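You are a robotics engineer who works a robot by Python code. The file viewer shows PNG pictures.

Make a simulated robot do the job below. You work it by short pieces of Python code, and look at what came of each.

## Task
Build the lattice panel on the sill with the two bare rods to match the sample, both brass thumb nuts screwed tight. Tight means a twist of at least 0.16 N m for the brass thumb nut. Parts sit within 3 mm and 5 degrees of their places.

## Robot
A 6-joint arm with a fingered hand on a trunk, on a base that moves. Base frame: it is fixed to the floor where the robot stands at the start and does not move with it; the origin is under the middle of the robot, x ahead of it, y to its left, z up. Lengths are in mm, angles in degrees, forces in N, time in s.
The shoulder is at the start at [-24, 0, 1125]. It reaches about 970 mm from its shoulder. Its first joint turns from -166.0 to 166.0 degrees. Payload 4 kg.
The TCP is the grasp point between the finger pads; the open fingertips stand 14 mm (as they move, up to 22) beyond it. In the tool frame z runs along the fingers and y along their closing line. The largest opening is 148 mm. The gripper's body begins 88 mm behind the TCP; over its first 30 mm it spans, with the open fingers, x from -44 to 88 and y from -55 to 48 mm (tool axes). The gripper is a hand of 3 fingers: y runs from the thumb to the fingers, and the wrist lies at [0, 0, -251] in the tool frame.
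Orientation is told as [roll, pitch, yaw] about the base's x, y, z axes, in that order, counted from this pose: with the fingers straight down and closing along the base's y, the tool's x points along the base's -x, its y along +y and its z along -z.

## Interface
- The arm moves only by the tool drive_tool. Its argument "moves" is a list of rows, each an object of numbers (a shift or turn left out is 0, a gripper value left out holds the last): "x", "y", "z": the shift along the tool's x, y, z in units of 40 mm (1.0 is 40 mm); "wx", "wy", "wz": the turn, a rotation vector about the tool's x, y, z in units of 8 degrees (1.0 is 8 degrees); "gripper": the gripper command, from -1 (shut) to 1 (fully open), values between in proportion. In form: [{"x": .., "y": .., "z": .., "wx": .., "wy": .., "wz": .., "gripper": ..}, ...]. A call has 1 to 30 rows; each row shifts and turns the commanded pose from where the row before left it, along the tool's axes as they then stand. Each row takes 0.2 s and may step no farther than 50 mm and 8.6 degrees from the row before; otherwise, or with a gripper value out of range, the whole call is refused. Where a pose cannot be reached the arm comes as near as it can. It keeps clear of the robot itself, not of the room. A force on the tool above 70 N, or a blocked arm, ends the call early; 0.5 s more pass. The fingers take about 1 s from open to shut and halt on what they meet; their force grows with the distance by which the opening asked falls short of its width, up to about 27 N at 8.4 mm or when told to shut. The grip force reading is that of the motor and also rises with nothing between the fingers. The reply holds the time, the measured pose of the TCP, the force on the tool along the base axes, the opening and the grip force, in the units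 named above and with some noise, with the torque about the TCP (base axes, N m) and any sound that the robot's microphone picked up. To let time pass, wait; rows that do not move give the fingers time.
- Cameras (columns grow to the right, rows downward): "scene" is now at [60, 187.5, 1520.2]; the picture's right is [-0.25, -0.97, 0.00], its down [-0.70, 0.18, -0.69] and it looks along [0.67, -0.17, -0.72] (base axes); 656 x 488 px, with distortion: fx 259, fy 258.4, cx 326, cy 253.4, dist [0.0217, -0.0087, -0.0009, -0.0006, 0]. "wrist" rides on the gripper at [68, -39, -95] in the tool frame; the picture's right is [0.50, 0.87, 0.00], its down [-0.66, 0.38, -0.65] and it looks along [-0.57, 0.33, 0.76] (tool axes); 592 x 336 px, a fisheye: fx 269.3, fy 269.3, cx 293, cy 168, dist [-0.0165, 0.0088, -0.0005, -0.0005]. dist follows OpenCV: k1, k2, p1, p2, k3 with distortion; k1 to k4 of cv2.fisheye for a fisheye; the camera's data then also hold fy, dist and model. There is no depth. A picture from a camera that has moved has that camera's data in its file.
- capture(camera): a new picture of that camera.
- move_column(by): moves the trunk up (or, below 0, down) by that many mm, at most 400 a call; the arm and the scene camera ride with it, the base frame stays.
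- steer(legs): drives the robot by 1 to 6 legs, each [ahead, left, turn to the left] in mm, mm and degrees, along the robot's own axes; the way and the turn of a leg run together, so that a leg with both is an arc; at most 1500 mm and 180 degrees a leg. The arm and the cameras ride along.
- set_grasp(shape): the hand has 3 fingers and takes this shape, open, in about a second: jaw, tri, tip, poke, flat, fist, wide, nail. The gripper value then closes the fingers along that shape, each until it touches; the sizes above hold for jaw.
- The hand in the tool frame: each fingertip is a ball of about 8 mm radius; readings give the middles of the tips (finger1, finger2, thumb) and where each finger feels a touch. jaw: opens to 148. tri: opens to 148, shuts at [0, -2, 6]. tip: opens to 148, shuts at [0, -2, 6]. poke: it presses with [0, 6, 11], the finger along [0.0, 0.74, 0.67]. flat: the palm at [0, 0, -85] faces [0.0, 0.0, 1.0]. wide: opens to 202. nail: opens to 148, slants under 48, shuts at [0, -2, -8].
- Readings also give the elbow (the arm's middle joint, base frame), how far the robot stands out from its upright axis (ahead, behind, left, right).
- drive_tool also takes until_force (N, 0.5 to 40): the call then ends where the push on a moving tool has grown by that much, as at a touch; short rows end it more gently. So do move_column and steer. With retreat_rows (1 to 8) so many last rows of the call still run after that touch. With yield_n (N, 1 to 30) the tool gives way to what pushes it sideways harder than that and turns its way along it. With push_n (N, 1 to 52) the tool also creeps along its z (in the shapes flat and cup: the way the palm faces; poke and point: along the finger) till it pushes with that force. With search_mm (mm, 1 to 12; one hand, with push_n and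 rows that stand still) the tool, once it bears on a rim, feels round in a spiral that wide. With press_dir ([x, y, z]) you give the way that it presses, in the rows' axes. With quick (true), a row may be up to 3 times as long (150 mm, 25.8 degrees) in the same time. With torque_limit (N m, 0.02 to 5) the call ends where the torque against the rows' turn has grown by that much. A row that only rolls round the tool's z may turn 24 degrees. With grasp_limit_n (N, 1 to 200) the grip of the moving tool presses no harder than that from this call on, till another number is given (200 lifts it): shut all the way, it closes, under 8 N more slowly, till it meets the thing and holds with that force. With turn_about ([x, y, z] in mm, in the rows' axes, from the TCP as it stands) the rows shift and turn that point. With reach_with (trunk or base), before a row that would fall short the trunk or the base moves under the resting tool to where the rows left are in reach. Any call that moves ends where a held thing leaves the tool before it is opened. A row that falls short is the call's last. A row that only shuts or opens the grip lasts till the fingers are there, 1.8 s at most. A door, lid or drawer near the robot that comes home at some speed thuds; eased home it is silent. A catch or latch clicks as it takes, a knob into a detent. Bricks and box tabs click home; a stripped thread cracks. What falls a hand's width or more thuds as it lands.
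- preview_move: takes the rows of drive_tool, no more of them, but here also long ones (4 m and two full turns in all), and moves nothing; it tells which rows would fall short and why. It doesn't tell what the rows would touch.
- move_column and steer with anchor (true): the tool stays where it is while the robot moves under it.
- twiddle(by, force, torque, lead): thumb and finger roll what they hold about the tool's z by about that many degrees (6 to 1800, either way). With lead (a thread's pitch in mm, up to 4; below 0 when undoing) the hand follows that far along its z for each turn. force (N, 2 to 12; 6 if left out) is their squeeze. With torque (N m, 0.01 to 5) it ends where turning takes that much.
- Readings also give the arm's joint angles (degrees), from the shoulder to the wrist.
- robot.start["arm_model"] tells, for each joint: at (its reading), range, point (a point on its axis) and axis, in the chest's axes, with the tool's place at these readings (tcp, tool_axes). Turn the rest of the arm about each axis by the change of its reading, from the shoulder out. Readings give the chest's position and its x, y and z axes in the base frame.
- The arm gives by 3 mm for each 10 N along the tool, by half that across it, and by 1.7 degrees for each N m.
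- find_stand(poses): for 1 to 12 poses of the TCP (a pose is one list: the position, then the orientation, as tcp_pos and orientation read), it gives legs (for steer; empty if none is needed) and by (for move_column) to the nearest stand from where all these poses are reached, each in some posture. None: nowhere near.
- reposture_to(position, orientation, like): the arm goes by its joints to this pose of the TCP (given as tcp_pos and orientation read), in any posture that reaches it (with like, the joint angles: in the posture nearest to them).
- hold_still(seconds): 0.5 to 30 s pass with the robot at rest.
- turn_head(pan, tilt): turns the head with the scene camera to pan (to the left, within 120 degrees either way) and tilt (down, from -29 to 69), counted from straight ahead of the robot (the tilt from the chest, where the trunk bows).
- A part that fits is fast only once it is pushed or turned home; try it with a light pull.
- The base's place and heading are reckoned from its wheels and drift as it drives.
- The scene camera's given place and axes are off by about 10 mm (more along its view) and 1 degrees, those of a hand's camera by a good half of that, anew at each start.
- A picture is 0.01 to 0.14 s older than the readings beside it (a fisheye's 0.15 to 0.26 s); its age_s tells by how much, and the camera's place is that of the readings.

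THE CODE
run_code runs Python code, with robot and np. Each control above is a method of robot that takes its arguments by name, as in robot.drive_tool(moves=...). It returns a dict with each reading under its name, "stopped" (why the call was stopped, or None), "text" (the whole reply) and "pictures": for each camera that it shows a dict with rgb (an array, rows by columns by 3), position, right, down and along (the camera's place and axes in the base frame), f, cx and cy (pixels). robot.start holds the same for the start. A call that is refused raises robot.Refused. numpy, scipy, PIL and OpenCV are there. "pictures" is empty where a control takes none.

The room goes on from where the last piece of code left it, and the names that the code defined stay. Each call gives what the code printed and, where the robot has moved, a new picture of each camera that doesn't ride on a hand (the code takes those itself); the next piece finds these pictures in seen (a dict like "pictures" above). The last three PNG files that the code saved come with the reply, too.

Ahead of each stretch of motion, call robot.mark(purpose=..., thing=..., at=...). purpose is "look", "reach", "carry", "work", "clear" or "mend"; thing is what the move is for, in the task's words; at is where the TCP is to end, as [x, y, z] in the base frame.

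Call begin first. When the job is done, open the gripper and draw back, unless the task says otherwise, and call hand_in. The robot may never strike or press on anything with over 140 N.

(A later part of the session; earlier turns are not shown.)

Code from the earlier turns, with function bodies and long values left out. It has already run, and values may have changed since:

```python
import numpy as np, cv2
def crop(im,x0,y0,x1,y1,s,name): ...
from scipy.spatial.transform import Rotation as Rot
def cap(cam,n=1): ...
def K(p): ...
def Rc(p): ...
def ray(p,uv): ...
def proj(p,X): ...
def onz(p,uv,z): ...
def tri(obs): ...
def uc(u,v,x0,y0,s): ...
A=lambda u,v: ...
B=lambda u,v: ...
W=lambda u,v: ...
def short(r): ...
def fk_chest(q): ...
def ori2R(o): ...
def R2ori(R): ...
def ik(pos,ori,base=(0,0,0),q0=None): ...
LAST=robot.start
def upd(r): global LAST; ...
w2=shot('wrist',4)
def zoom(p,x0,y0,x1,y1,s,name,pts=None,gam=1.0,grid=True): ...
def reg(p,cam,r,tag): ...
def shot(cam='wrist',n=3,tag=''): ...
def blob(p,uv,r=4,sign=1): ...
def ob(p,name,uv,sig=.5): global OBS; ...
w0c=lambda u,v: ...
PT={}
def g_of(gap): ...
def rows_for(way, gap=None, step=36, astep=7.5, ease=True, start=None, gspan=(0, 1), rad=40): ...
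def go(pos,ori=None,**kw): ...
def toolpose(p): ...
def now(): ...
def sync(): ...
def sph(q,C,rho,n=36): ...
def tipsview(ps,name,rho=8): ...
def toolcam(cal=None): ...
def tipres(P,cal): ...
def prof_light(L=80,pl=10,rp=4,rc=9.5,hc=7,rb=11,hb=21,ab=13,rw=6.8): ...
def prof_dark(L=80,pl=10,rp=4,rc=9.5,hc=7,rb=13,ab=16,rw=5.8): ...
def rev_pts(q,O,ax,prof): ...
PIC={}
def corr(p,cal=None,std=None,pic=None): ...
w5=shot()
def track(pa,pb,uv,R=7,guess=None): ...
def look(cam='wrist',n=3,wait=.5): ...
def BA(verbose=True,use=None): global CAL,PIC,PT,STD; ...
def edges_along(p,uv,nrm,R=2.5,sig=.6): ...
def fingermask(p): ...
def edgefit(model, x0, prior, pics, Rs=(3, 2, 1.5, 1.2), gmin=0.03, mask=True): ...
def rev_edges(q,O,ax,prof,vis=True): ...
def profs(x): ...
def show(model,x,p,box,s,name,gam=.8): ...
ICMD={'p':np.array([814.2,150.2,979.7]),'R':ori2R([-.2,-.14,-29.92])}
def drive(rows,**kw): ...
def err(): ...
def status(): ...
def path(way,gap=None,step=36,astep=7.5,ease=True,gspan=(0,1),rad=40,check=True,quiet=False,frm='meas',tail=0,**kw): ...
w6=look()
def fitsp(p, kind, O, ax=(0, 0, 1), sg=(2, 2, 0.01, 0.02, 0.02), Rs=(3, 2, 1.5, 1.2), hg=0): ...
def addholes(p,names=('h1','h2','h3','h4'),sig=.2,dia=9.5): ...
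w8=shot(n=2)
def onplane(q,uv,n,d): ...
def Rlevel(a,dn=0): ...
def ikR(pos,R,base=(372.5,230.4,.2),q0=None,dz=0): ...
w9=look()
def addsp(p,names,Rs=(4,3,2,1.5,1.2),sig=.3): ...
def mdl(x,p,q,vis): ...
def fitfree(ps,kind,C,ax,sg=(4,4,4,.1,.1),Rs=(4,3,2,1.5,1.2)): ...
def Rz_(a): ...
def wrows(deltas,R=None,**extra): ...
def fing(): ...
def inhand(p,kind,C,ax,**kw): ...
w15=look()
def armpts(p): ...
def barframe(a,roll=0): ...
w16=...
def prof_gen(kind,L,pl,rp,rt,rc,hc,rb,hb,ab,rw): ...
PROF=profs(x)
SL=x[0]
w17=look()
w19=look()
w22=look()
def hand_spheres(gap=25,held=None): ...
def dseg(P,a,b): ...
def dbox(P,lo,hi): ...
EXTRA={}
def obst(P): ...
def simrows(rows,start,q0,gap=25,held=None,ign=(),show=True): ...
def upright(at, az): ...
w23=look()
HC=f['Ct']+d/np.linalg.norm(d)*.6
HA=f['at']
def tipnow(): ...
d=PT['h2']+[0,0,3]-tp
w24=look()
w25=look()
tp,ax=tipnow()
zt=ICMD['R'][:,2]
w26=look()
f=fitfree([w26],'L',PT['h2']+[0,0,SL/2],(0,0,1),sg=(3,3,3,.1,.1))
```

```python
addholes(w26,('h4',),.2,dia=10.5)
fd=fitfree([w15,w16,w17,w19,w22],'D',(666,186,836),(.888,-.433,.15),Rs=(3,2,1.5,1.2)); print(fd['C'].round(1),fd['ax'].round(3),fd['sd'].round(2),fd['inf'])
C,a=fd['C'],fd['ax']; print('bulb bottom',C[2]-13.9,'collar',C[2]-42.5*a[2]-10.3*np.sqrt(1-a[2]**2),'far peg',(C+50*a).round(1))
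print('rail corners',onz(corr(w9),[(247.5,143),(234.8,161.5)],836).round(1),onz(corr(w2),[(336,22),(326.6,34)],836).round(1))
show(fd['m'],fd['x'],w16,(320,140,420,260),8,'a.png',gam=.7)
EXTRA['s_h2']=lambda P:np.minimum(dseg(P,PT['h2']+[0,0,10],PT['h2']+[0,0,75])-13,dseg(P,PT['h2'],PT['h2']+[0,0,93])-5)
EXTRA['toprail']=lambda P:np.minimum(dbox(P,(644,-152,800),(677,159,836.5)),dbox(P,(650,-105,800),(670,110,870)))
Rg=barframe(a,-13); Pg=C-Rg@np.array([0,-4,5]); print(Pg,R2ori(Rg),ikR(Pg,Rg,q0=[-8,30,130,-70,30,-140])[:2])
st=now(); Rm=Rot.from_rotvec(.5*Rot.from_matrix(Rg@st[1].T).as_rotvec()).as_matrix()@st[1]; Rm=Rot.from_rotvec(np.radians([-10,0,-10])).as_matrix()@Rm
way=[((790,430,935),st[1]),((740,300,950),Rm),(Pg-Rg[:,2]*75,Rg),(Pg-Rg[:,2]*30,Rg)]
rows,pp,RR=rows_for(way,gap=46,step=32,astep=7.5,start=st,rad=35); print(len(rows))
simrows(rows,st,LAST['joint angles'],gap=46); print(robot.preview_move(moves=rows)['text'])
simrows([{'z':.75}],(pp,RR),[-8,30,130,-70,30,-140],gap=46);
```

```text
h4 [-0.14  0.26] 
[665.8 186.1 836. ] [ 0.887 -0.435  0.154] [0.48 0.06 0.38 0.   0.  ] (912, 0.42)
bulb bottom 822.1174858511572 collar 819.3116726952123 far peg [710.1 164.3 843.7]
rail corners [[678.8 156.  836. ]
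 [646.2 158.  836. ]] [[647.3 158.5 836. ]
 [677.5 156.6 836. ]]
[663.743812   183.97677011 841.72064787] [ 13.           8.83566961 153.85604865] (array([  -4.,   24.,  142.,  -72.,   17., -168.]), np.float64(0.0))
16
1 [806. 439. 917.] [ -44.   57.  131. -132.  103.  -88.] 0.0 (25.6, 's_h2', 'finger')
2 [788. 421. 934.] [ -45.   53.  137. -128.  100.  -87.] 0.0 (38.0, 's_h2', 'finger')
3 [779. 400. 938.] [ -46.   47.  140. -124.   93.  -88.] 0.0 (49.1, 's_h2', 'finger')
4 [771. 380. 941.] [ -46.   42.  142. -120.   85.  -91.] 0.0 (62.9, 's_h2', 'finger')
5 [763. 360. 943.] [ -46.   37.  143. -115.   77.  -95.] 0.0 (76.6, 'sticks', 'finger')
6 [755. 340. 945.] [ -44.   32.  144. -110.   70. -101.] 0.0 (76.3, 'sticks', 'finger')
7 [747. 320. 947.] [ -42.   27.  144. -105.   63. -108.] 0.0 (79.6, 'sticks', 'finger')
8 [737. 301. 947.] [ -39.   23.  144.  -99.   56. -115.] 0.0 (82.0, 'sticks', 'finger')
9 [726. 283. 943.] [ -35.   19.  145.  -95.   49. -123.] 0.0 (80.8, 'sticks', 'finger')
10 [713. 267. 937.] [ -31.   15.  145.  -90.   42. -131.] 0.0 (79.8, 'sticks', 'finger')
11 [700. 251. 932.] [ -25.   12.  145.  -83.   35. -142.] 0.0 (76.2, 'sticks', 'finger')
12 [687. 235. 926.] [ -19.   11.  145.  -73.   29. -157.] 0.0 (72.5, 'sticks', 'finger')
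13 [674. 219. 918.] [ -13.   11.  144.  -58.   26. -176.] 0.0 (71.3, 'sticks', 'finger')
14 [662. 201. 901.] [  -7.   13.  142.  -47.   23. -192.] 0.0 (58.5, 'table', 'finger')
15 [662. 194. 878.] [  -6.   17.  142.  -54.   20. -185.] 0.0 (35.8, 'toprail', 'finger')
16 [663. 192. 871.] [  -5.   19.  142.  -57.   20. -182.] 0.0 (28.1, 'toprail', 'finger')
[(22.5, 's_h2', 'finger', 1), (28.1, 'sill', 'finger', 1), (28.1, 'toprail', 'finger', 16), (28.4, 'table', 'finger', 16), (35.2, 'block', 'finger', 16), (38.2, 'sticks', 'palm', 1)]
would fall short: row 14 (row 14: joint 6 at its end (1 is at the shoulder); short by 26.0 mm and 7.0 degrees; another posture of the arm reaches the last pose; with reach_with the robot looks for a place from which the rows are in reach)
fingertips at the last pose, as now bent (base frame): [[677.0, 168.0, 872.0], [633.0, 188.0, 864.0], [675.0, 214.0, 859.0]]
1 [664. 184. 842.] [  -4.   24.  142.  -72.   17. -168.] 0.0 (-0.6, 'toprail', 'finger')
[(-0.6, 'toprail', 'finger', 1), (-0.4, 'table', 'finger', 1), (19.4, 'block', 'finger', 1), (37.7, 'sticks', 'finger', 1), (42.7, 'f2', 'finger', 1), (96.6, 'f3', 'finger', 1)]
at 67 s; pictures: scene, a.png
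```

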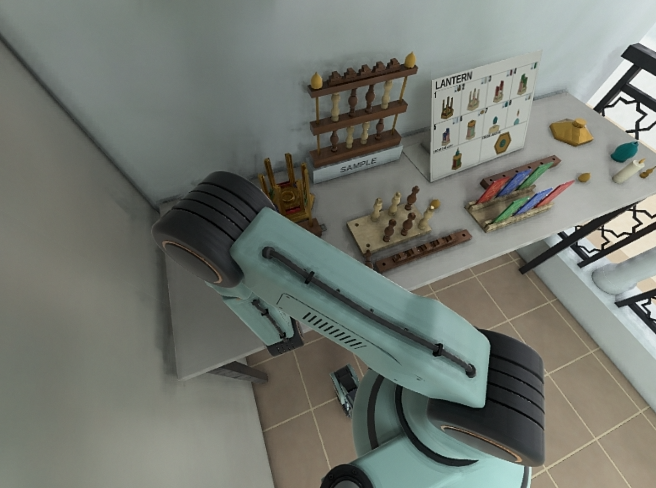

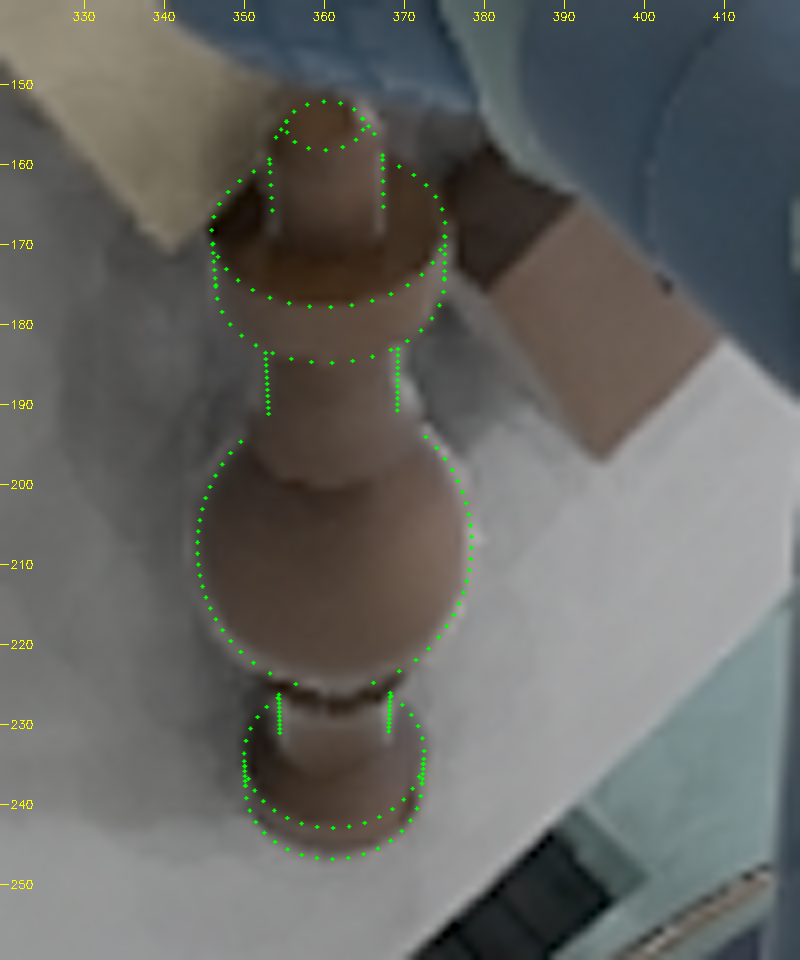

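```python
Rg=barframe(a,-14)
way=[((790,430,935),st[1]),((742,300,950),Rm),(Pg-Rg[:,2]*75,Rg@Rz_(27)),(Pg-Rg[:,2]*30,Rg@Rz_(13))]
rows,pp,RR=rows_for(way,gap=46,step=32,astep=7.5,start=st,rad=35); print(len(rows))
_,_,qe=simrows(rows,st,LAST['joint angles'],gap=46,show=False); pv=robot.preview_move(moves=rows)['text']; print(pv,qe)
r2,_,_=rows_for([(Pg,Rg@Rz_(1))],step=6,start=(pp,RR)); simrows(r2,(pp,RR),qe,gap=46); pv2=robot.preview_move(moves=rows+r2)['text']; print(pv2)
if pv2.startswith('every'):
    robot.mark(purpose='mend',thing='fallen dark spindle: reach for it',at=Pg.round().tolist())
    ICMD['p'],ICMD['R']=st
    r=drive(rows); print(r['joint angles'])
    w27=look(); status(); fing()
    fd=fitfree([w16,w19,w27],'D',C,a,Rs=(3,2,1.5,1.2)); print(fd['C'].round(1),fd['ax'].round(3),fd['sd'].round(2),fd['inf'])
    f=fitfree([w27],'D',C,a,sg=(3,3,.1,.05,.05),Rs=(3,2,1.5,1.2)); print(f['C'].round(1),f['ax'].round(3),f['inf'])
    zoom(w27,0,0,592,336,2,'a.png',gam=.8); _=show(fd['m'],fd['x'],w27,(170,30,400,230),5,'b.png',gam=.7)
```

```text
17
[(22.5, 's_h2', 'finger', 1), (28.1, 'sill', 'finger', 1), (28.5, 'toprail', 'finger', 17), (29.1, 'table', 'finger', 17), (38.3, 'sticks', 'palm', 1), (38.6, 'block', 'finger', 17)]
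every row is in reach
fingertips at the last pose, as now bent (base frame): [[671.0, 166.0, 872.0], [633.0, 195.0, 863.0], [680.0, 211.0, 859.0]] [  -6.   19.  142.  -57.   21. -169.]
1 [663. 192. 868.] [  -6.   20.  142.  -58.   21. -169.] 0.0 (26.3, 'toprail', 'finger')
2 [663. 190. 863.] [  -5.   21.  142.  -60.   20. -169.] 0.0 (20.8, 'toprail', 'finger')
3 [663. 189. 858.] [  -5.   22.  141.  -63.   19. -169.] 0.0 (15.3, 'toprail', 'finger')
4 [663. 187. 852.] [  -5.   23.  141.  -65.   19. -168.] 0.0 (9.8, 'toprail', 'finger')
5 [664. 186. 847.] [  -5.   24.  141.  -68.   19. -168.] 0.0 (4.5, 'toprail', 'finger')
6 [664. 184. 843.] [  -4.   24.  141.  -70.   18. -168.] 0.0 (0.5, 'table', 'finger')
7 [664. 184. 842.] [  -4.   25.  141.  -70.   18. -168.] 0.0 (-0.9, 'table', 'finger')
[(-0.9, 'table', 'finger', 7), (-0.5, 'toprail', 'finger', 7), (20.1, 'block', 'finger', 7), (37.3, 'sticks', 'finger', 7), (43.2, 'f2', 'finger', 7), (97.0, 'f3', 'finger', 7)]
every row is in reach
fingertips at the last pose, as now bent (base frame): [[677.0, 159.0, 843.0], [634.0, 181.0, 835.0], [676.0, 206.0, 829.0]]
[-5.9, 19.7, 0.0, 141.6, -57.2, 20.8, -168.2]
t 71.7 stop None | pose [661.1 191.8 869. ] [ 11.87  11.69 141.02] err [-1.87 -0.7  -1.45 -0.11  0.15  0.01] F [-0.1, -0.6, 0.1] T [-0.02, 0.01, 0.01] gap 44.3 0.1
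   tips [[25.9, 14.8, 6.3], [-26.4, 14.5, 6.7], [-0.5, -29.8, 6.4]] touch None gap 44.3 force 0.1 F [-0.1, -0.6, 0.1]
[667.8 185.8 837.6] [ 0.887 -0.431  0.164] [0.12 0.06 0.15 0.   0.  ] (676, 0.4)
[667.1 185.4 836. ] [ 0.884 -0.443  0.148] (255, 0.45)
at 72 s; pictures: scene, a.png, b.png
```

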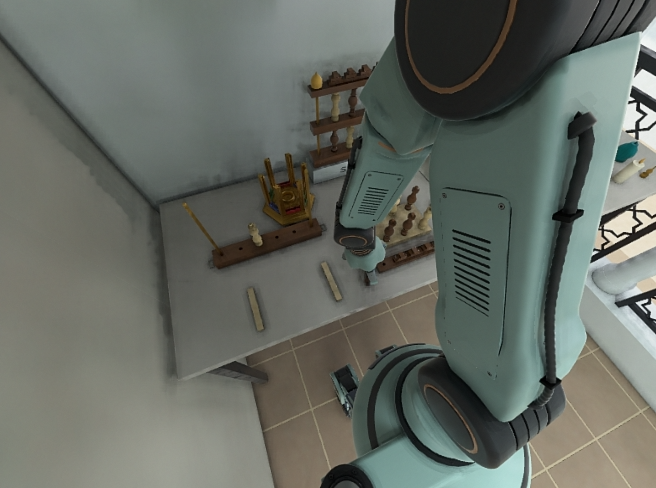

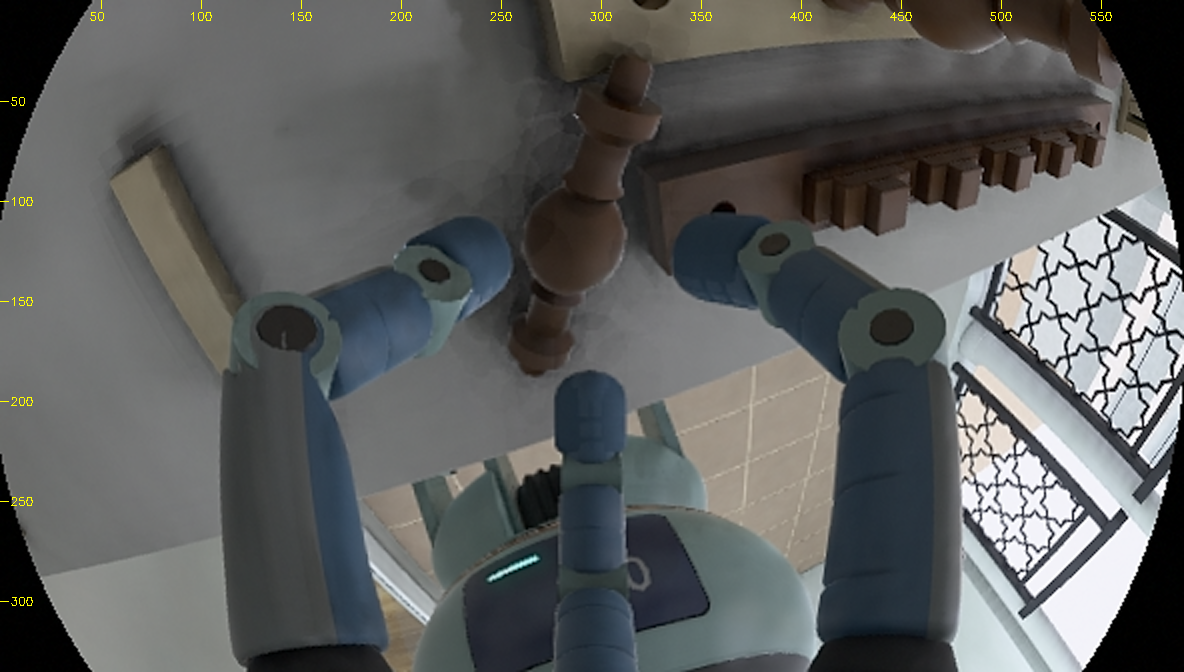

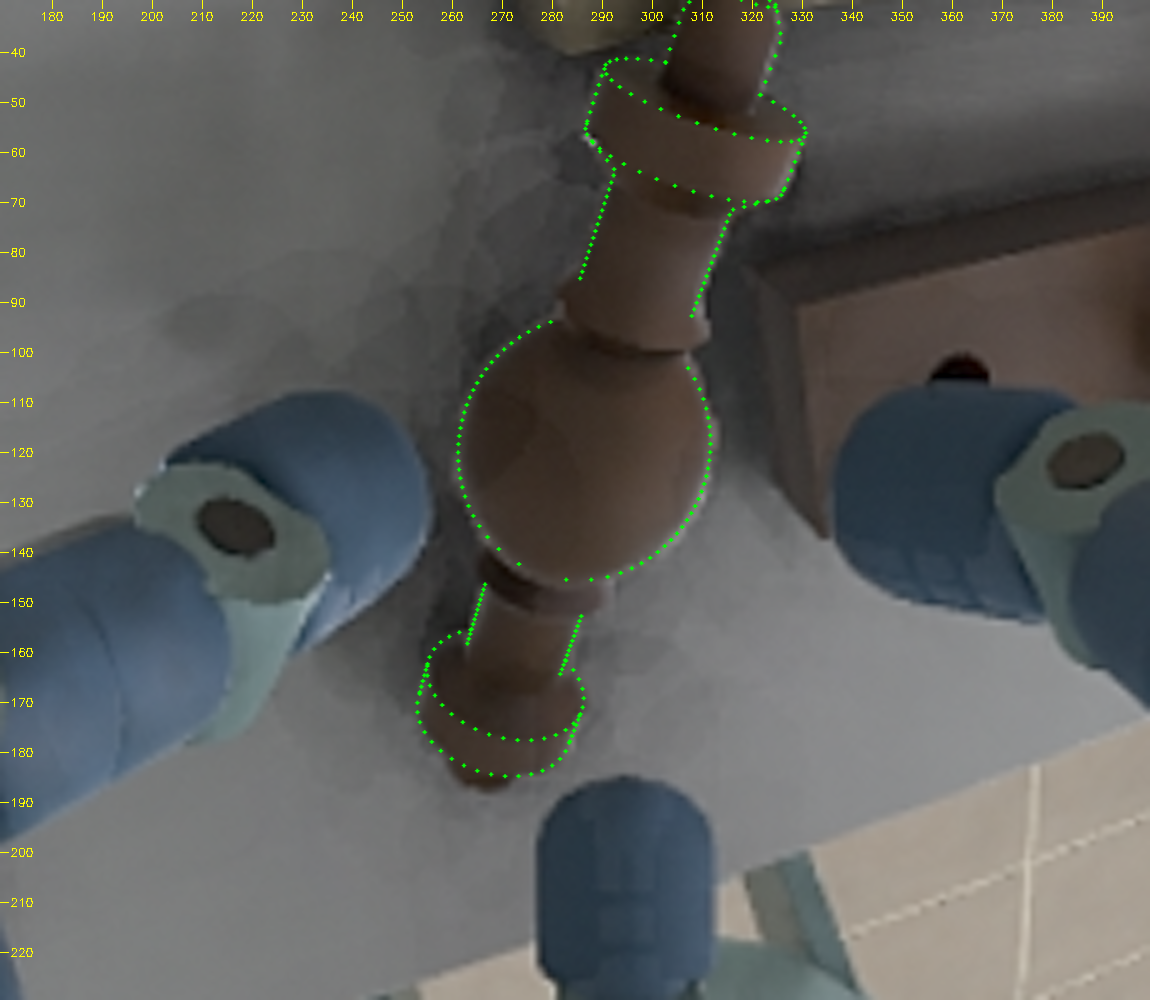

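```python
C,a=fd['C'],fd['ax']; Rg=barframe(a,-14)@Rz_(1); Pg=C-Rg@np.array([0,-3.5,5.0]); print(Pg)
st=now(); mid=((st[0]+ICMD['p'])/2,st[1])
rows,pp,RR=rows_for([(Pg,Rg)],step=5,start=mid); print(len(rows),robot.preview_move(moves=rows)['text'])
r=drive(rows,until_force=2.5); print(r['joint angles'])
w28=look(); status(); fing()
t,R=toolpose(w28); print('in tool by world',(R.T@(C-t)).round(1),(R.T@a).round(3))
f=inhand(w28,'D',R.T@(C-t),R.T@a,sg=(2,2,1,.05,.05))
_=show(f['m'],f['x'],w28,(170,50,400,260),5,'b.png',gam=.7)
```

```text
[665.95954338 184.23373598 843.21181761]
8 every row is in reach
fingertips at the last pose, as now bent (base frame): [[682.0, 159.0, 846.0], [636.0, 182.0, 838.0], [680.0, 208.0, 831.0]]
[-4.8, 24.5, 0.0, 141.3, -72.6, 18.7, -165.3]
t 74.2 stop None | pose [665.9 185.6 843.5] [ 13.96  10.06 153.08] err [-1.07  0.99 -0.44 -0.38 -0.12 -0.02] F [0.1, -0.4, -0.1] T [0.05, -0.01, 0.03] gap 44.3 0.0
   tips [[25.9, 14.8, 6.3], [-26.4, 14.5, 6.7], [-0.5, -29.8, 6.4]] touch None gap 44.3 force 0.0 F [0.1, -0.4, -0.1]
in tool by world [ 0.6 -2.4  5.7] [ 1.    -0.019  0.006]
in tool [-0.2 -3.3  5.9] [ 1.    -0.02   0.007] world [667.6 186.8 837.1] [ 0.888 -0.431  0.164] [0.2  0.13 0.31 0.   0.01] (234, 0.39)
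at 74 s; pictures: scene, b.png
```

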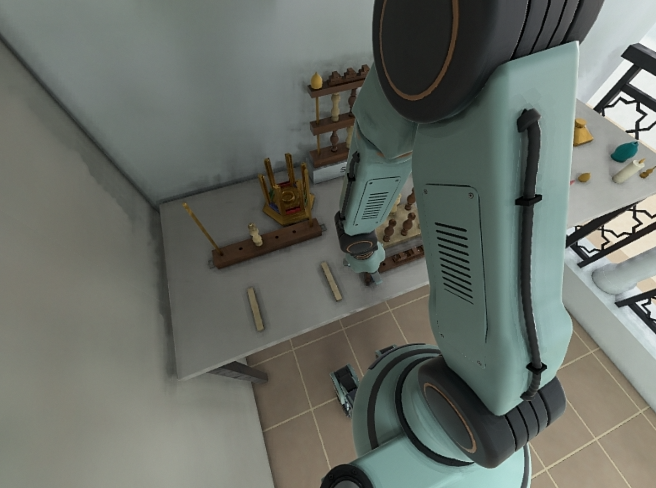

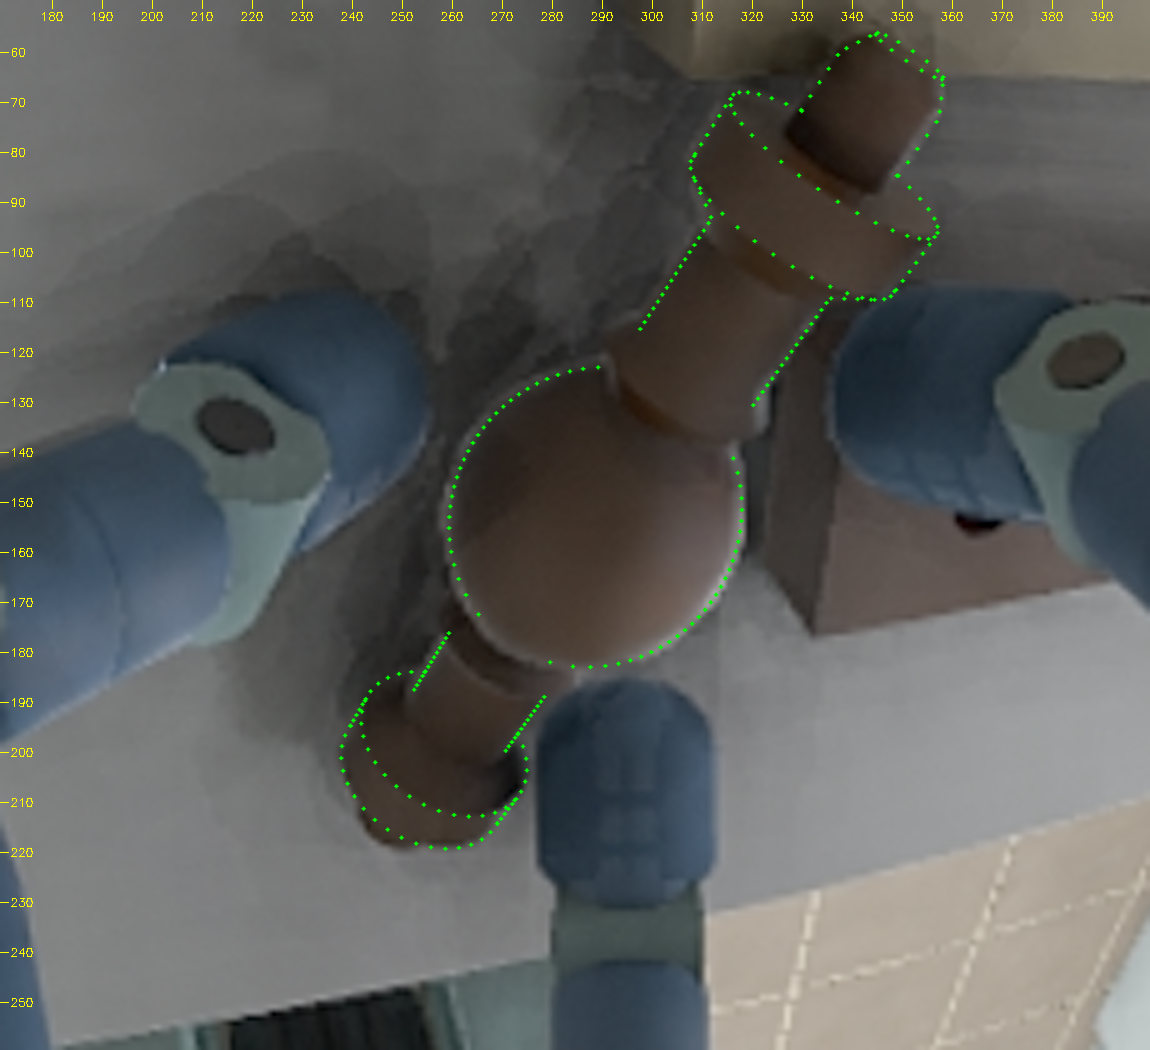

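```python
r=drive([{'z':.8/40},{'gripper':-1}],grasp_limit_n=6); status(); fing()
upd(robot.hold_still(seconds=.5)); fing()
w29=look(); fing(); print(LAST.get('mean force'))
f=inhand(w29,'D',(0,-3,5),(1,0,0),sg=(3,3,3,.1,.1),Rs=(6,5,4,3,2,1.5))
_=show(f['m'],f['x'],w29,(170,40,400,260),5,'b.png',gam=.7)
```

```text
t 75.5 stop None | pose [666.3 182.6 842.6] [ 14.05  10.   153.14] err [-0.74 -1.81 -0.52 -0.43 -0.02  0.02] F [-0.4, 0.1, -0.5] T [0.01, 0.02, 0.01] gap 29.0 4.4
   tips [[17.9, 12.4, 5.9], [-16.1, 9.6, 4.5], [0.0, -23.2, 6.4]] touch [[18.2, 5.7, 5.6], [-14.8, 4.6, 5.4], [1.4, -16.6, 6.3]] gap 29.0 force 4.4 F [-0.4, 0.1, -0.5]
   tips [[17.1, 10.7, 4.0], [-14.0, 10.5, 4.0], [0.1, -21.3, 5.7]] touch [[18.7, 6.3, 4.2], [-15.2, 6.2, 4.5], [1.0, -16.2, 5.9]] gap 28.2 force 4.3 F [-0.3, -0.9, -0.3]
   tips [[17.1, 10.7, 4.0], [-15.5, 9.8, 5.0], [0.1, -21.3, 5.7]] touch [[17.4, 5.6, 4.9], [-16.6, 5.4, 5.3], [1.1, -16.2, 5.9]] gap 28.2 force 4.5 F [0.0, -0.4, 0.3]
[-0.33, 0.11, 0.68]
in tool [ 0.4 -1.5  5. ] [0.998 0.028 0.052] world [667.7 182.1 837.6] [ 0.865 -0.484  0.13 ] [0.24 0.16 0.36 0.   0.01] (222, 0.44)
at 76 s; pictures: scene, b.png
```

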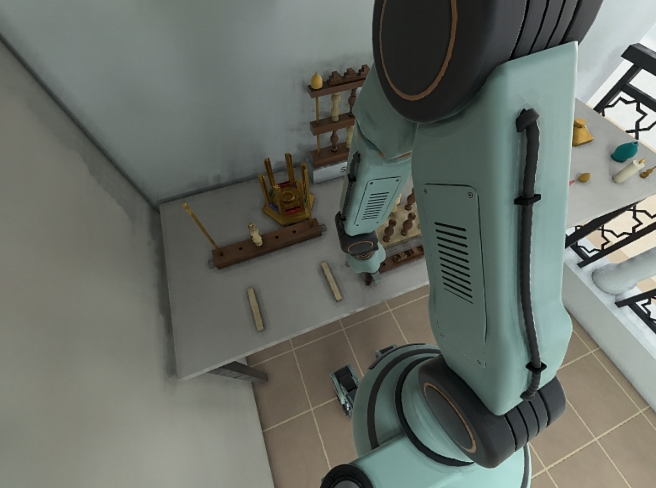

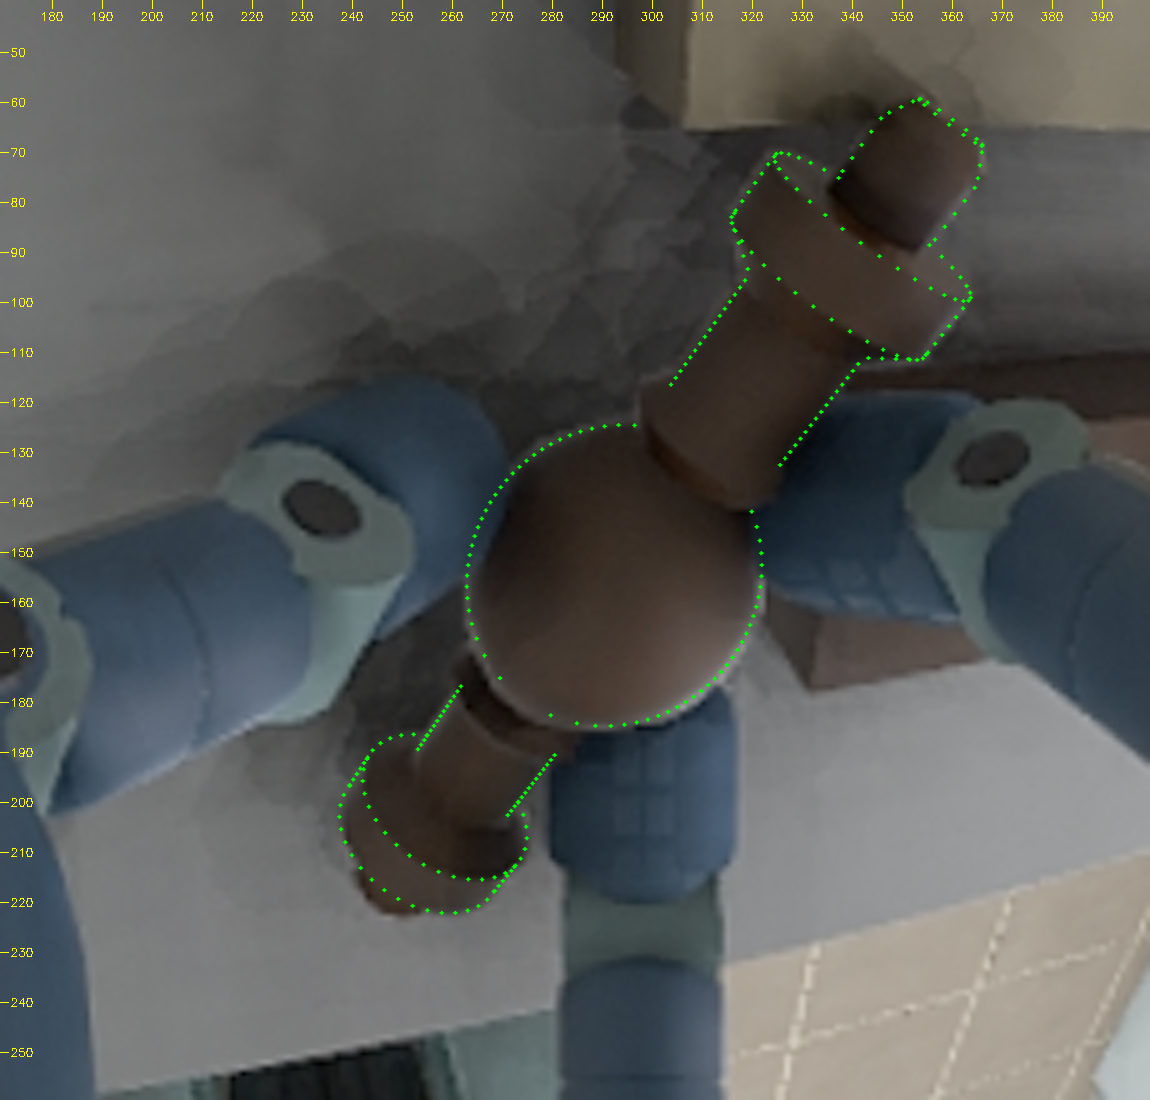

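```python
robot.mark(purpose='mend',thing='fallen dark spindle: lift it and stand it in the fourth hole',at=[850,342,895])
rows=wrows([[0,.3,1.5],[0,.5,2.5],[0,1,4],[0,1,5],[0,.6,3]])
for w,k in zip(rows,(0,0,1,2,1)): w['wz']=k/8
print(robot.preview_move(moves=rows)['text'])
r=drive(rows)
w30=look(); status(); fing(); print(LAST['joint angles'])
f=inhand(w30,'D',f['Ct'],f['at'],sg=(3,3,3,.1,.1),Rs=(6,5,4,3,2,1.5))
_=show(f['m'],f['x'],w30,(170,40,400,260),4,'b.png',gam=.7)
HC,HA=f['Ct'],f['at']; held=[(HC+HA*s,12) for s in(-42,-20,0,20,42)]
Rl=upright(HA,-22); Ph=PT['h4']+[0,0,SL/2+11+14]-Rl@HC; print(Ph)
st=now(); rv=Rot.from_matrix(Rl@st[1].T).as_rotvec(); mk=lambda k:Rot.from_rotvec(k*rv).as_matrix()@st[1]
way=[((685,205,905),mk(.14)),((745,320,945),mk(.6)),((Ph[0]-30,Ph[1]+14,Ph[2]+12),Rl),(Ph,Rl)]
rows,pp,RR=rows_for(way,step=24,astep=6.5,start=st,rad=35); print(len(rows))
simrows(rows,st,LAST['joint angles'],gap=25,held=held); print(robot.preview_move(moves=rows)['text'])
```

```text
every row is in reach
fingertips at the last pose, as now bent (base frame): [[674.0, 169.0, 861.0], [648.0, 186.0, 854.0], [678.0, 204.0, 849.0]]
t 78.4 stop None | pose [666.  188.6 859.2] [ 13.02  10.52 149.21] err [-0.98  0.78  0.05  0.04  0.19  0.11] F [0.3, 0.1, 0.3] T [0.01, 0.0, 0.0] gap 27.8 3.9
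   tips [[17.1, 10.7, 4.0], [-15.5, 9.8, 5.0], [0.1, -21.3, 5.7]] touch [[18.5, 5.8, 4.9], [-16.2, 5.9, 5.0], [1.3, -15.9, 6.0]] gap 27.8 force 3.9 F [0.3, 0.1, 0.3]
[-5.1, 21.6, 0.0, 141.5, -64.2, 19.3, -170.0]
in tool [ 0.3 -1.7  5.2] [0.998 0.023 0.056] world [667.4 188.3 853.9] [ 0.833 -0.537  0.134] [0.22 0.13 0.36 0.   0.01] (224, 0.33)
[849.37237659 342.14471803 917.29464709]
16
1 [669. 192. 868.] [  -6.   20.  142.  -68.   20. -166.] 0.0 (16.7, 'block', 'held')
2 [678. 199. 888.] [ -10.   16.  144.  -77.   22. -155.] 0.0 (38.3, 'block', 'held')
3 [688. 213. 904.] [ -15.   14.  146.  -87.   26. -141.] 0.0 (51.3, 'table', 'held')
4 [698. 231. 914.] [ -20.   14.  147.  -95.   32. -128.] 0.0 (51.5, 'sticks', 'held')
5 [708. 250. 920.] [ -26.   16.  148. -100.   38. -118.] 0.0 (47.8, 'sticks', 'held')
6 [718. 269. 927.] [ -32.   19.  148. -103.   45. -110.] 0.0 (49.4, 'sticks', 'held')
7 [728. 288. 934.] [ -36.   22.  147. -104.   53. -105.] 0.0 (53.1, 'sticks', 'held')
8 [739. 305. 939.] [ -40.   26.  146. -106.   60. -100.] 0.0 (56.5, 'sticks', 'held')
9 [751. 318. 941.] [ -42.   31.  144. -107.   67.  -95.] 0.0 (59.0, 'sticks', 'held')
10 [764. 328. 940.] [ -43.   36.  142. -109.   74.  -92.] 0.0 (61.0, 'rodR', 'held')
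11 [778. 336. 938.] [ -43.   42.  139. -111.   82.  -88.] 0.0 (57.1, 'rodR', 'held')
12 [792. 343. 935.] [ -42.   47.  136. -113.   89.  -86.] 0.0 (47.5, 'sill', 'held')
13 [808. 349. 931.] [ -41.   52.  132. -115.   96.  -85.] 0.0 (32.4, 'sill', 'held')
14 [829. 351. 925.] [ -38.   57.  127. -119.  102.  -85.] 0.0 (21.0, 'sill', 'held')
15 [844. 345. 919.] [ -35.   58.  125. -122.  102.  -86.] 0.0 (14.9, 'sill', 'held')
16 [849. 342. 917.] [ -35.   59.  124. -122.  102.  -86.] 0.0 (12.9, 'sill', 'held')
[(10.7, 'block', 'held', 1), (12.9, 'sill', 'held', 16), (17.6, 'table', 'held', 1), (19.4, 'toprail', 'held', 1), (26.6, 's_h2', 'finger', 16), (29.7, 'rodR', 'finger', 16)]
would fall short: row 4 (row 4: joint 3 at its end (1 is at the shoulder); short by 11.0 mm and 3.0 degrees; another posture of the arm reaches the last pose; with reach_with the robot looks for a place from which the rows are in reach)
fingertips at the last pose, as now bent (base frame): [[848.0, 331.0, 935.0], [851.0, 330.0, 903.0], [863.0, 360.0, 917.0]]
at 78 s; pictures: scene, b.png
```

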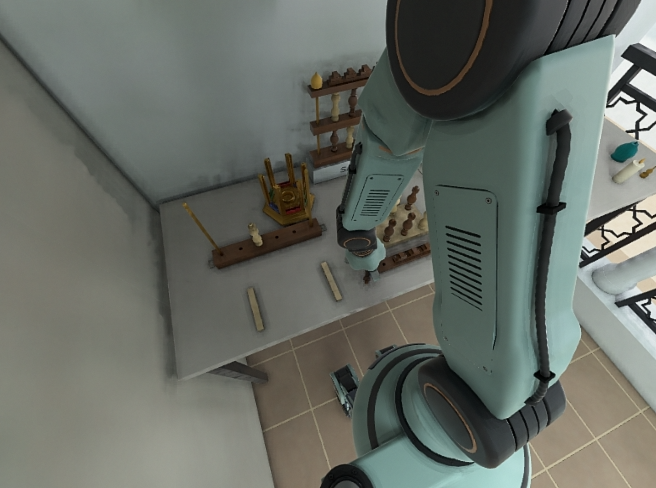

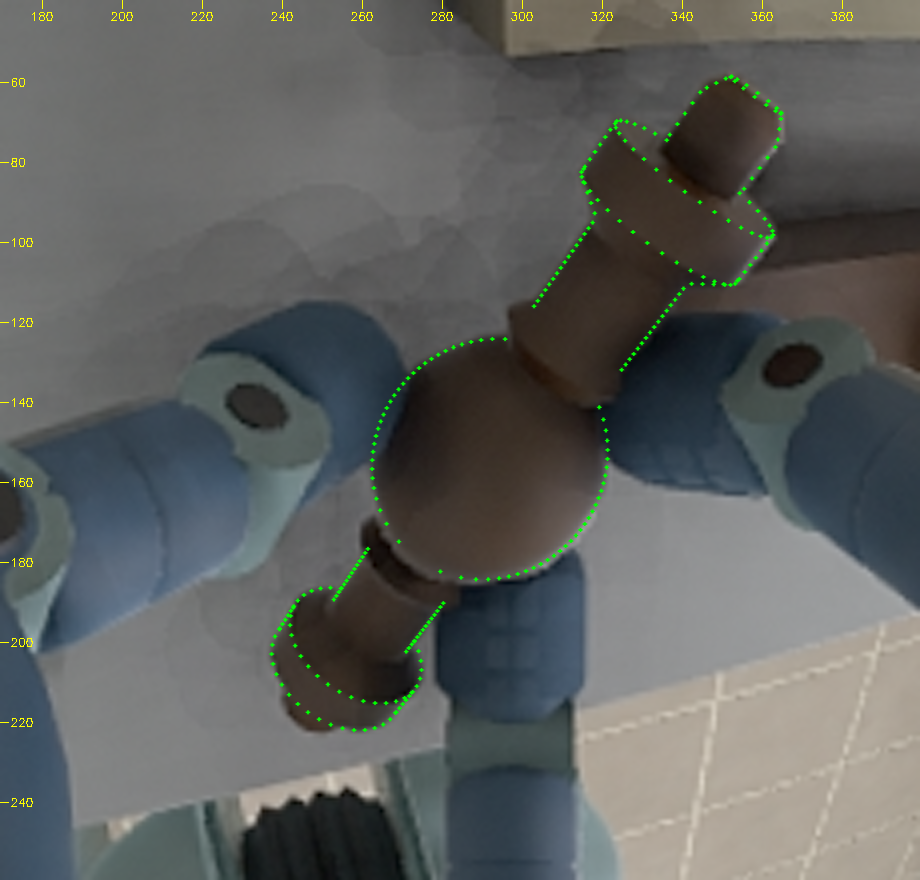

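```python
way=[((695,205,905),mk(.1)),((762,320,945),mk(.56)),((Ph[0]-28,Ph[1]+14,Ph[2]+12),Rl),(Ph,Rl)]
rows,pp,RR=rows_for(way,step=22,astep=6,start=st,rad=35); print(len(rows))
simrows(rows,st,LAST['joint angles'],gap=25,held=held,show=False); pv=robot.preview_move(moves=rows)['text']; print(pv)
if pv.startswith('every'):
    ICMD['p'],ICMD['R']=st
    r=drive(rows); print(r['joint angles'])
    w31=look(); status(); fing()
    f=inhand(w31,'D',f['Ct'],f['at'],sg=(3,3,3,.1,.1),Rs=(4,3,2,1.5))
    zoom(w31,0,0,592,336,2,'a.png',gam=.7,pts=proj(corr(w31),[PT[n] for n in('h3','h4','rodR')])); _=show(f['m'],f['x'],w31,(190,40,400,260),5,'b.png',gam=.6)
```

```text
18
[(10.0, 'block', 'held', 1), (12.9, 'sill', 'held', 18), (17.3, 'table', 'held', 1), (18.9, 'toprail', 'finger', 1), (26.6, 's_h2', 'finger', 18), (29.7, 'rodR', 'finger', 18)]
every row is in reach
fingertips at the last pose, as now bent (base frame): [[848.0, 330.0, 935.0], [851.0, 330.0, 903.0], [863.0, 359.0, 917.0]]
[-34.5, 58.9, 0.0, 124.0, -122.2, 101.9, -85.9]
t 82.9 stop None | pose [849.4 340.9 914.8] [158.12  86.36 -44.1 ] err [ 0.04 -1.29 -2.47 -0.1  -0.15 -0.18] F [-0.4, -0.4, -1.0] T [0.02, -0.03, -0.02] gap 27.6 4.3
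   tips [[17.2, 11.0, 5.3], [-15.5, 9.8, 5.0], [0.1, -21.3, 5.7]] touch [[19.0, 6.2, 5.4], [-15.9, 5.4, 5.3], [0.9, -16.8, 5.4]] gap 27.6 force 4.3 F [-0.4, -0.4, -1.0]
in tool [ 0.9 -2.2  4.7] [0.999 0.016 0.039] world [854.5 341.2 915.9] [-0.016  0.014  1.   ] [0.27 0.26 0.15 0.   0.  ] (226, 0.34)
at 83 s; pictures: scene, a.png, b.png
```

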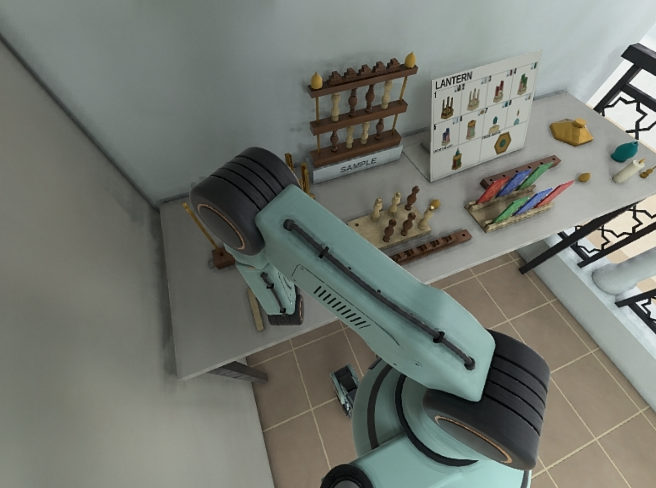

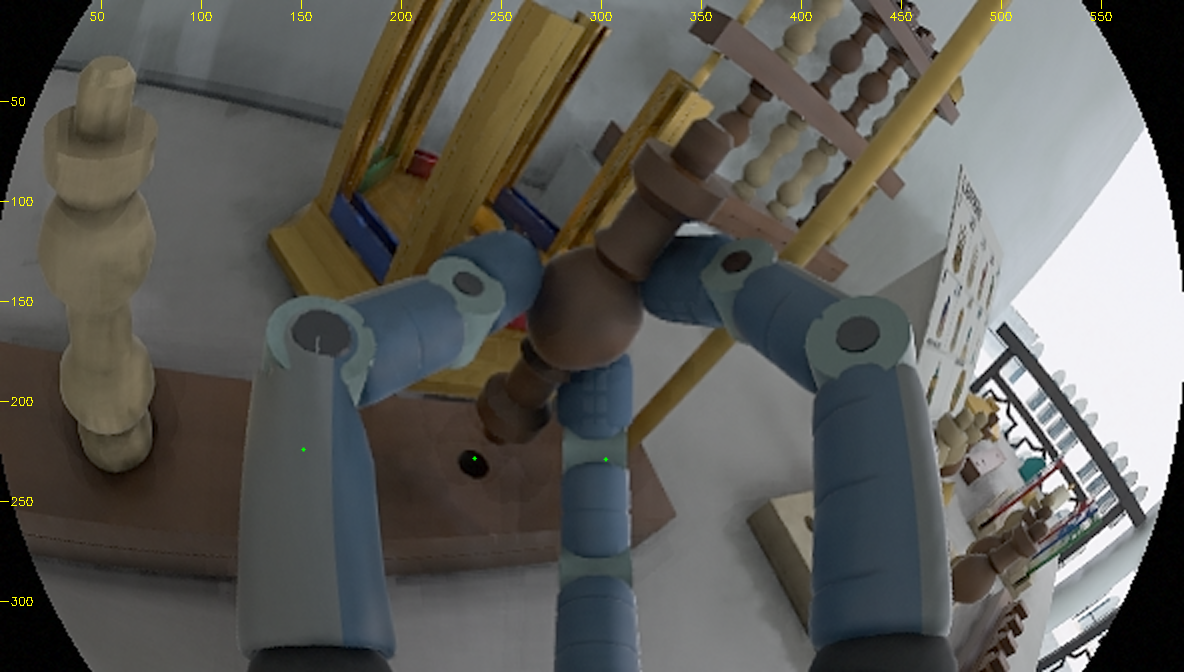

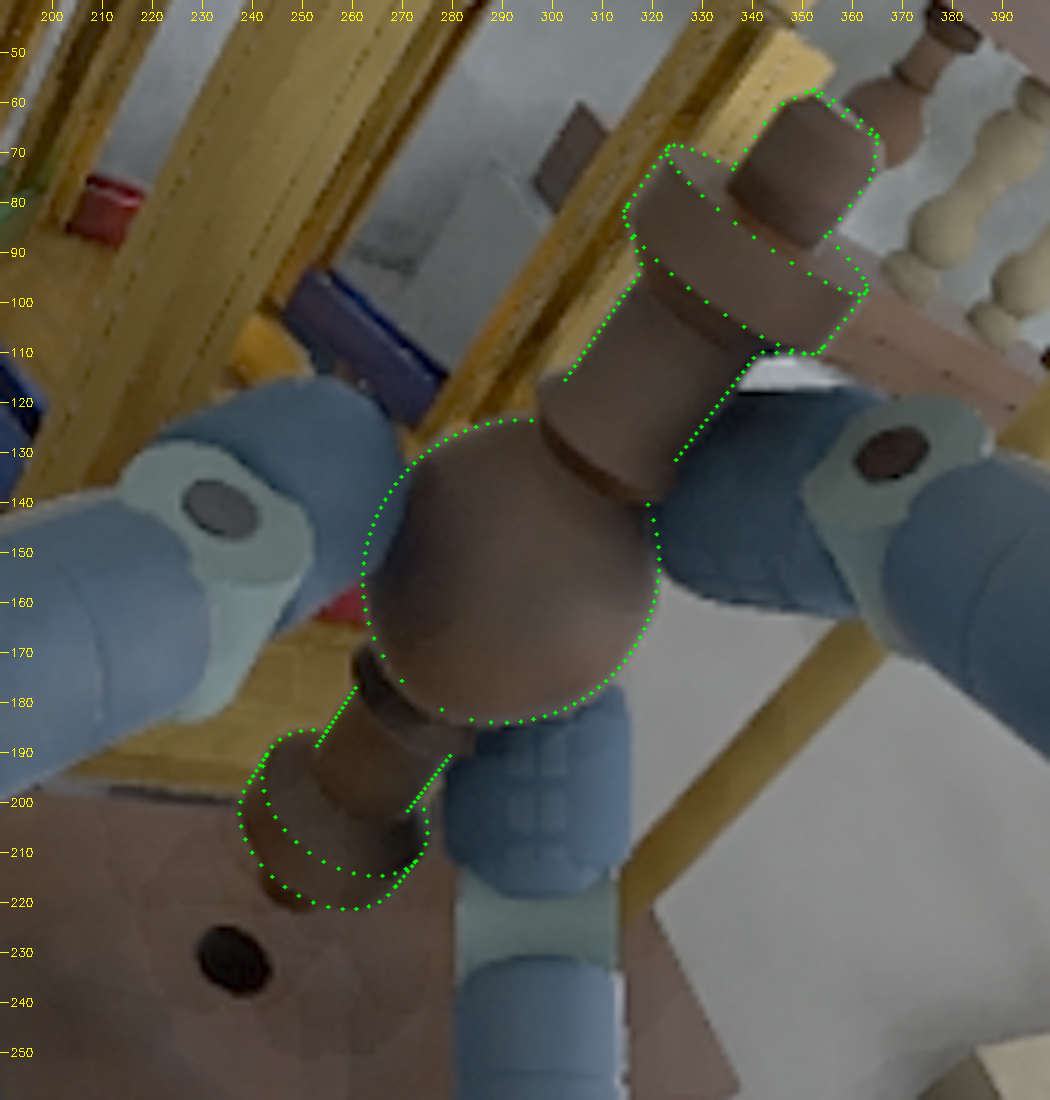

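```python
def holeoff(p,H,dia=10.5):
    q=corr(p); uv=proj(q,H)[0]; r=p['f']*dia/2/np.linalg.norm(H-q['position'])*1.25+2; b=blob(p,blob(p,uv,r+2),r)
    X=onz(q,b,H[2])[0]; print('hole px',np.round(np.array(b)-uv,2),'world off',(X-H).round(2)); return X
holeoff(w31,PT['h4'])
w32=look(); status(); Hh=holeoff(w32,PT['h4'])
f=inhand(w32,'D',f['Ct'],f['at'],sg=(3,3,3,.1,.1),Rs=(2,1.5,1.2))
g=fitfree([w32],'L',PT['h2']+[0,0,SL/2],(0,0,1),sg=(3,3,.1,.001,.001)); print((g['C']-PT['h2']).round(1),g['inf'])
```

```text
hole px [-0.45  3.11] world off [-2.34  0.98  0.  ]
t 83.4 stop None | pose [849.4 340.9 914.9] [158.13  86.36 -44.1 ] err [ 0.03 -1.2  -2.38 -0.09 -0.15 -0.19] F [0.4, -0.4, -0.9] T [-0.01, -0.02, -0.04] gap 27.6 4.2
hole px [-0.51  2.92] world off [-2.2   0.99  0.  ]
in tool [ 0.9 -2.2  4.8] [0.999 0.017 0.04 ] world [854.6 341.2 916. ] [-0.015  0.014  1.   ] [0.26 0.25 0.15 0.   0.  ] (214, 0.29)
[-1.9 -0.2 41.5] (206, 0.24)
at 83 s; pictures: scene
```

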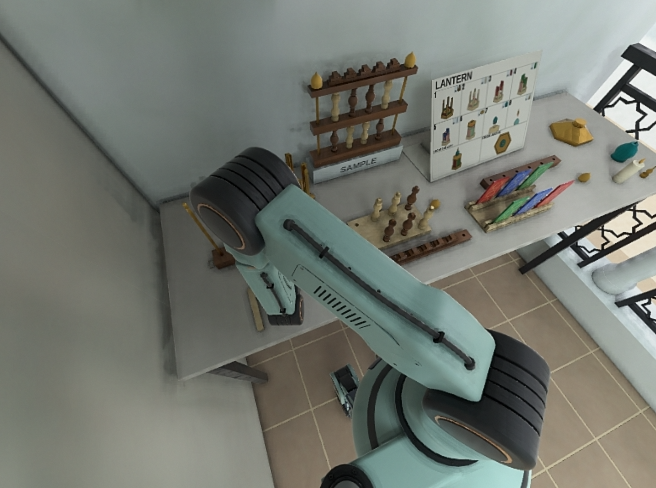

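```python
def circ_edges(q,C,r,n=28,ax=(0,0,1.)):
    ax=np.array(ax,float); u=np.cross(ax,[0,1,0]); u/=np.linalg.norm(u); v=np.cross(ax,u); th=np.linspace(0,2*np.pi,n,endpoint=False)
    P=C+r*(np.outer(np.cos(th),u)+np.outer(np.sin(th),v)); T=-np.outer(np.sin(th),u)+np.outer(np.cos(th),v); N=np.cross(T,P-q['position'])
    return P,N/np.linalg.norm(N,axis=1)[:,None],np.ones(n,bool)
def line_edges(q,a,b,n):
    a=np.array(a,float);b=np.array(b,float);P=a+np.linspace(.02,.98,n)[:,None]*(b-a); N=np.cross(b-a,P-q['position']); return P,N/np.linalg.norm(N,axis=1)[:,None],np.ones(n,bool)
def rod_edges(q,a,b,r,n=50):
    a=np.array(a,float);b=np.array(b,float);ax=(b-a)/np.linalg.norm(b-a); c=q['position']-a; e1=c-(c@ax)*ax; rho=np.linalg.norm(e1); e1/=rho; e2=np.cross(ax,e1); cs=r/rho; sn=np.sqrt(max(1-cs*cs,0))
    L=a+np.linspace(0,1,n)[:,None]*(b-a); N=np.vstack([np.tile(cs*e1+sn*e2,(n,1)),np.tile(cs*e1-sn*e2,(n,1))]); return np.vstack([L,L])+r*N,N,np.ones(2*n,bool)
def cat(o): return [np.concatenate(a) for a in zip(*o)]
def sillframe():
    c=(PT['h2']+PT['h3'])/2; ey=PT['h1']-PT['h4']; ey[2]=0; ey/=np.linalg.norm(ey); return c,np.c_[np.cross(ey,[0,0,1]),ey,[0,0,1]]
SC,SR=sillframe()
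def sill_edges(q,c,R,hw,hl,h=30):
    o=[]; L=lambda *v:c+R@np.array(v,float); cam=R.T@(q['position']-c)
    for s in(-1,1):
        o+=[line_edges(q,L(s*hw,-hl,0),L(s*hw,hl,0),70),line_edges(q,L(-hw,s*hl,0),L(hw,s*hl,0),12)]
    return cat(o)
def m(x,p,q,vis): return cat([sill_edges(q,SC+[0,0,x[2]],SR,x[0],x[1])]+[rod_edges(q,PT[n]+[0,0,8],PT[n+'top']-[0,0,12],x[3]) for n in('rodL','rodR')]+[circ_edges(q,PT[n],x[4]) for n in('h1','h3','h4')])
x0=np.array([23,157,0,3.1,5.1]); x,sd,inf,T=edgefit(m,x0,lambda x:(x-x0)/[3,5,.3,.5,.5],[w5,w6,w8,w23,w26],Rs=(5,4,3,2,1.5)); print(x.round(2),sd.round(2),inf)
SW,SHL,RODR,HOLER=x[0],x[1],x[3],x[4]
_=show(m,x,w26,(0,0,592,336),2,'a.png',gam=.7)
PLACED={'h2':'L'}; OPENH=['h1','h3','h4']; SLOTS={n:PT[n].copy() for n in('h1','h2','h3','h4')}; MORE=[]
def static(q,vis):
    o=[sill_edges(q,SC,SR,SW,SHL)]+[rod_edges(q,PT[n]+[0,0,8],PT[n+'top']-[0,0,12],RODR) for n in('rodL','rodR')]
    o+=[circ_edges(q,SLOTS[n],HOLER,40) for n in OPENH]+[rev_edges(q,SLOTS[n],[0,0,1],PROF[k],vis) for n,k in PLACED.items()]+[g(q,vis) for g in MORE]
    return cat(o)
def localize(p,sg=(.15,.15,.15,2,2,2),Rs=(4,3,2,1.5,1.2),apply=True,x0=None,stat=None):
    PIC.pop(p['id'],None); c=corr(p)['position']; stat=stat or static
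    def m(x,p,q,vis):
        Rx=Rot.from_rotvec(np.radians(x[:3])).as_matrix(); q2=dict(q,position=q['position']+x[3:])
        P,N,ok=stat(q2,vis); return (P-c-x[3:])@Rx+c,N@Rx,ok
    x0=np.zeros(6) if x0 is None else np.array(x0,float)
    x,sd,inf,T=edgefit(m,x0,lambda x:(x-x0)/np.array(sg)*3,[p],Rs=Rs); print('loc',p['id'],x.round(2),sd.round(2),inf)
    if apply: PIC[p['id']]=x
    return x
for p in(w23,w24,w25): PLACED={}; OPENH=['h1','h4']+(['h2'] if p is w23 else []); localize(p,apply=True)
PLACED={'h2':'L'}; OPENH=['h1','h3','h4']
for p in(w26,w32): localize(p)
_=show(lambda x,p,q,v:static(q,v),None,w32,(0,0,592,336),2,'b.png',gam=.7)
Hh=holeoff(w32,PT['h4'])
```

```text
[ 25.05 159.6   -0.18   3.6    4.85] [0.07 0.19 0.08 0.04 0.08] (1329, 0.15)
loc 30 [-0.01  0.01 -0.02 -0.4   0.32  0.33] [0.06 0.06 0.07 0.16 0.3  0.25] (278, 0.15)
loc 31 [ 0.05  0.1  -0.03  0.51  0.91  0.52] [0.08 0.08 0.08 0.18 0.38 0.29] (241, 0.11)
loc 32 [ 0.04 -0.04 -0.07  1.46  0.21 -0.64] [0.08 0.08 0.08 0.19 0.39 0.28] (240, 0.12)
loc 33 [-0.   -0.   -0.03 -0.02  0.29  0.37] [0.04 0.06 0.05 0.16 0.18 0.2 ] (512, 0.17)
loc 39 [ 0.02  0.08 -0.15  1.32  0.22  2.08] [0.05 0.06 0.08 0.14 0.2  0.12] (410, 0.25)
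hole px [0.24 0.06] world off [-0.05 -0.16  0.  ]
at 83 s; pictures: a.png, b.png
```

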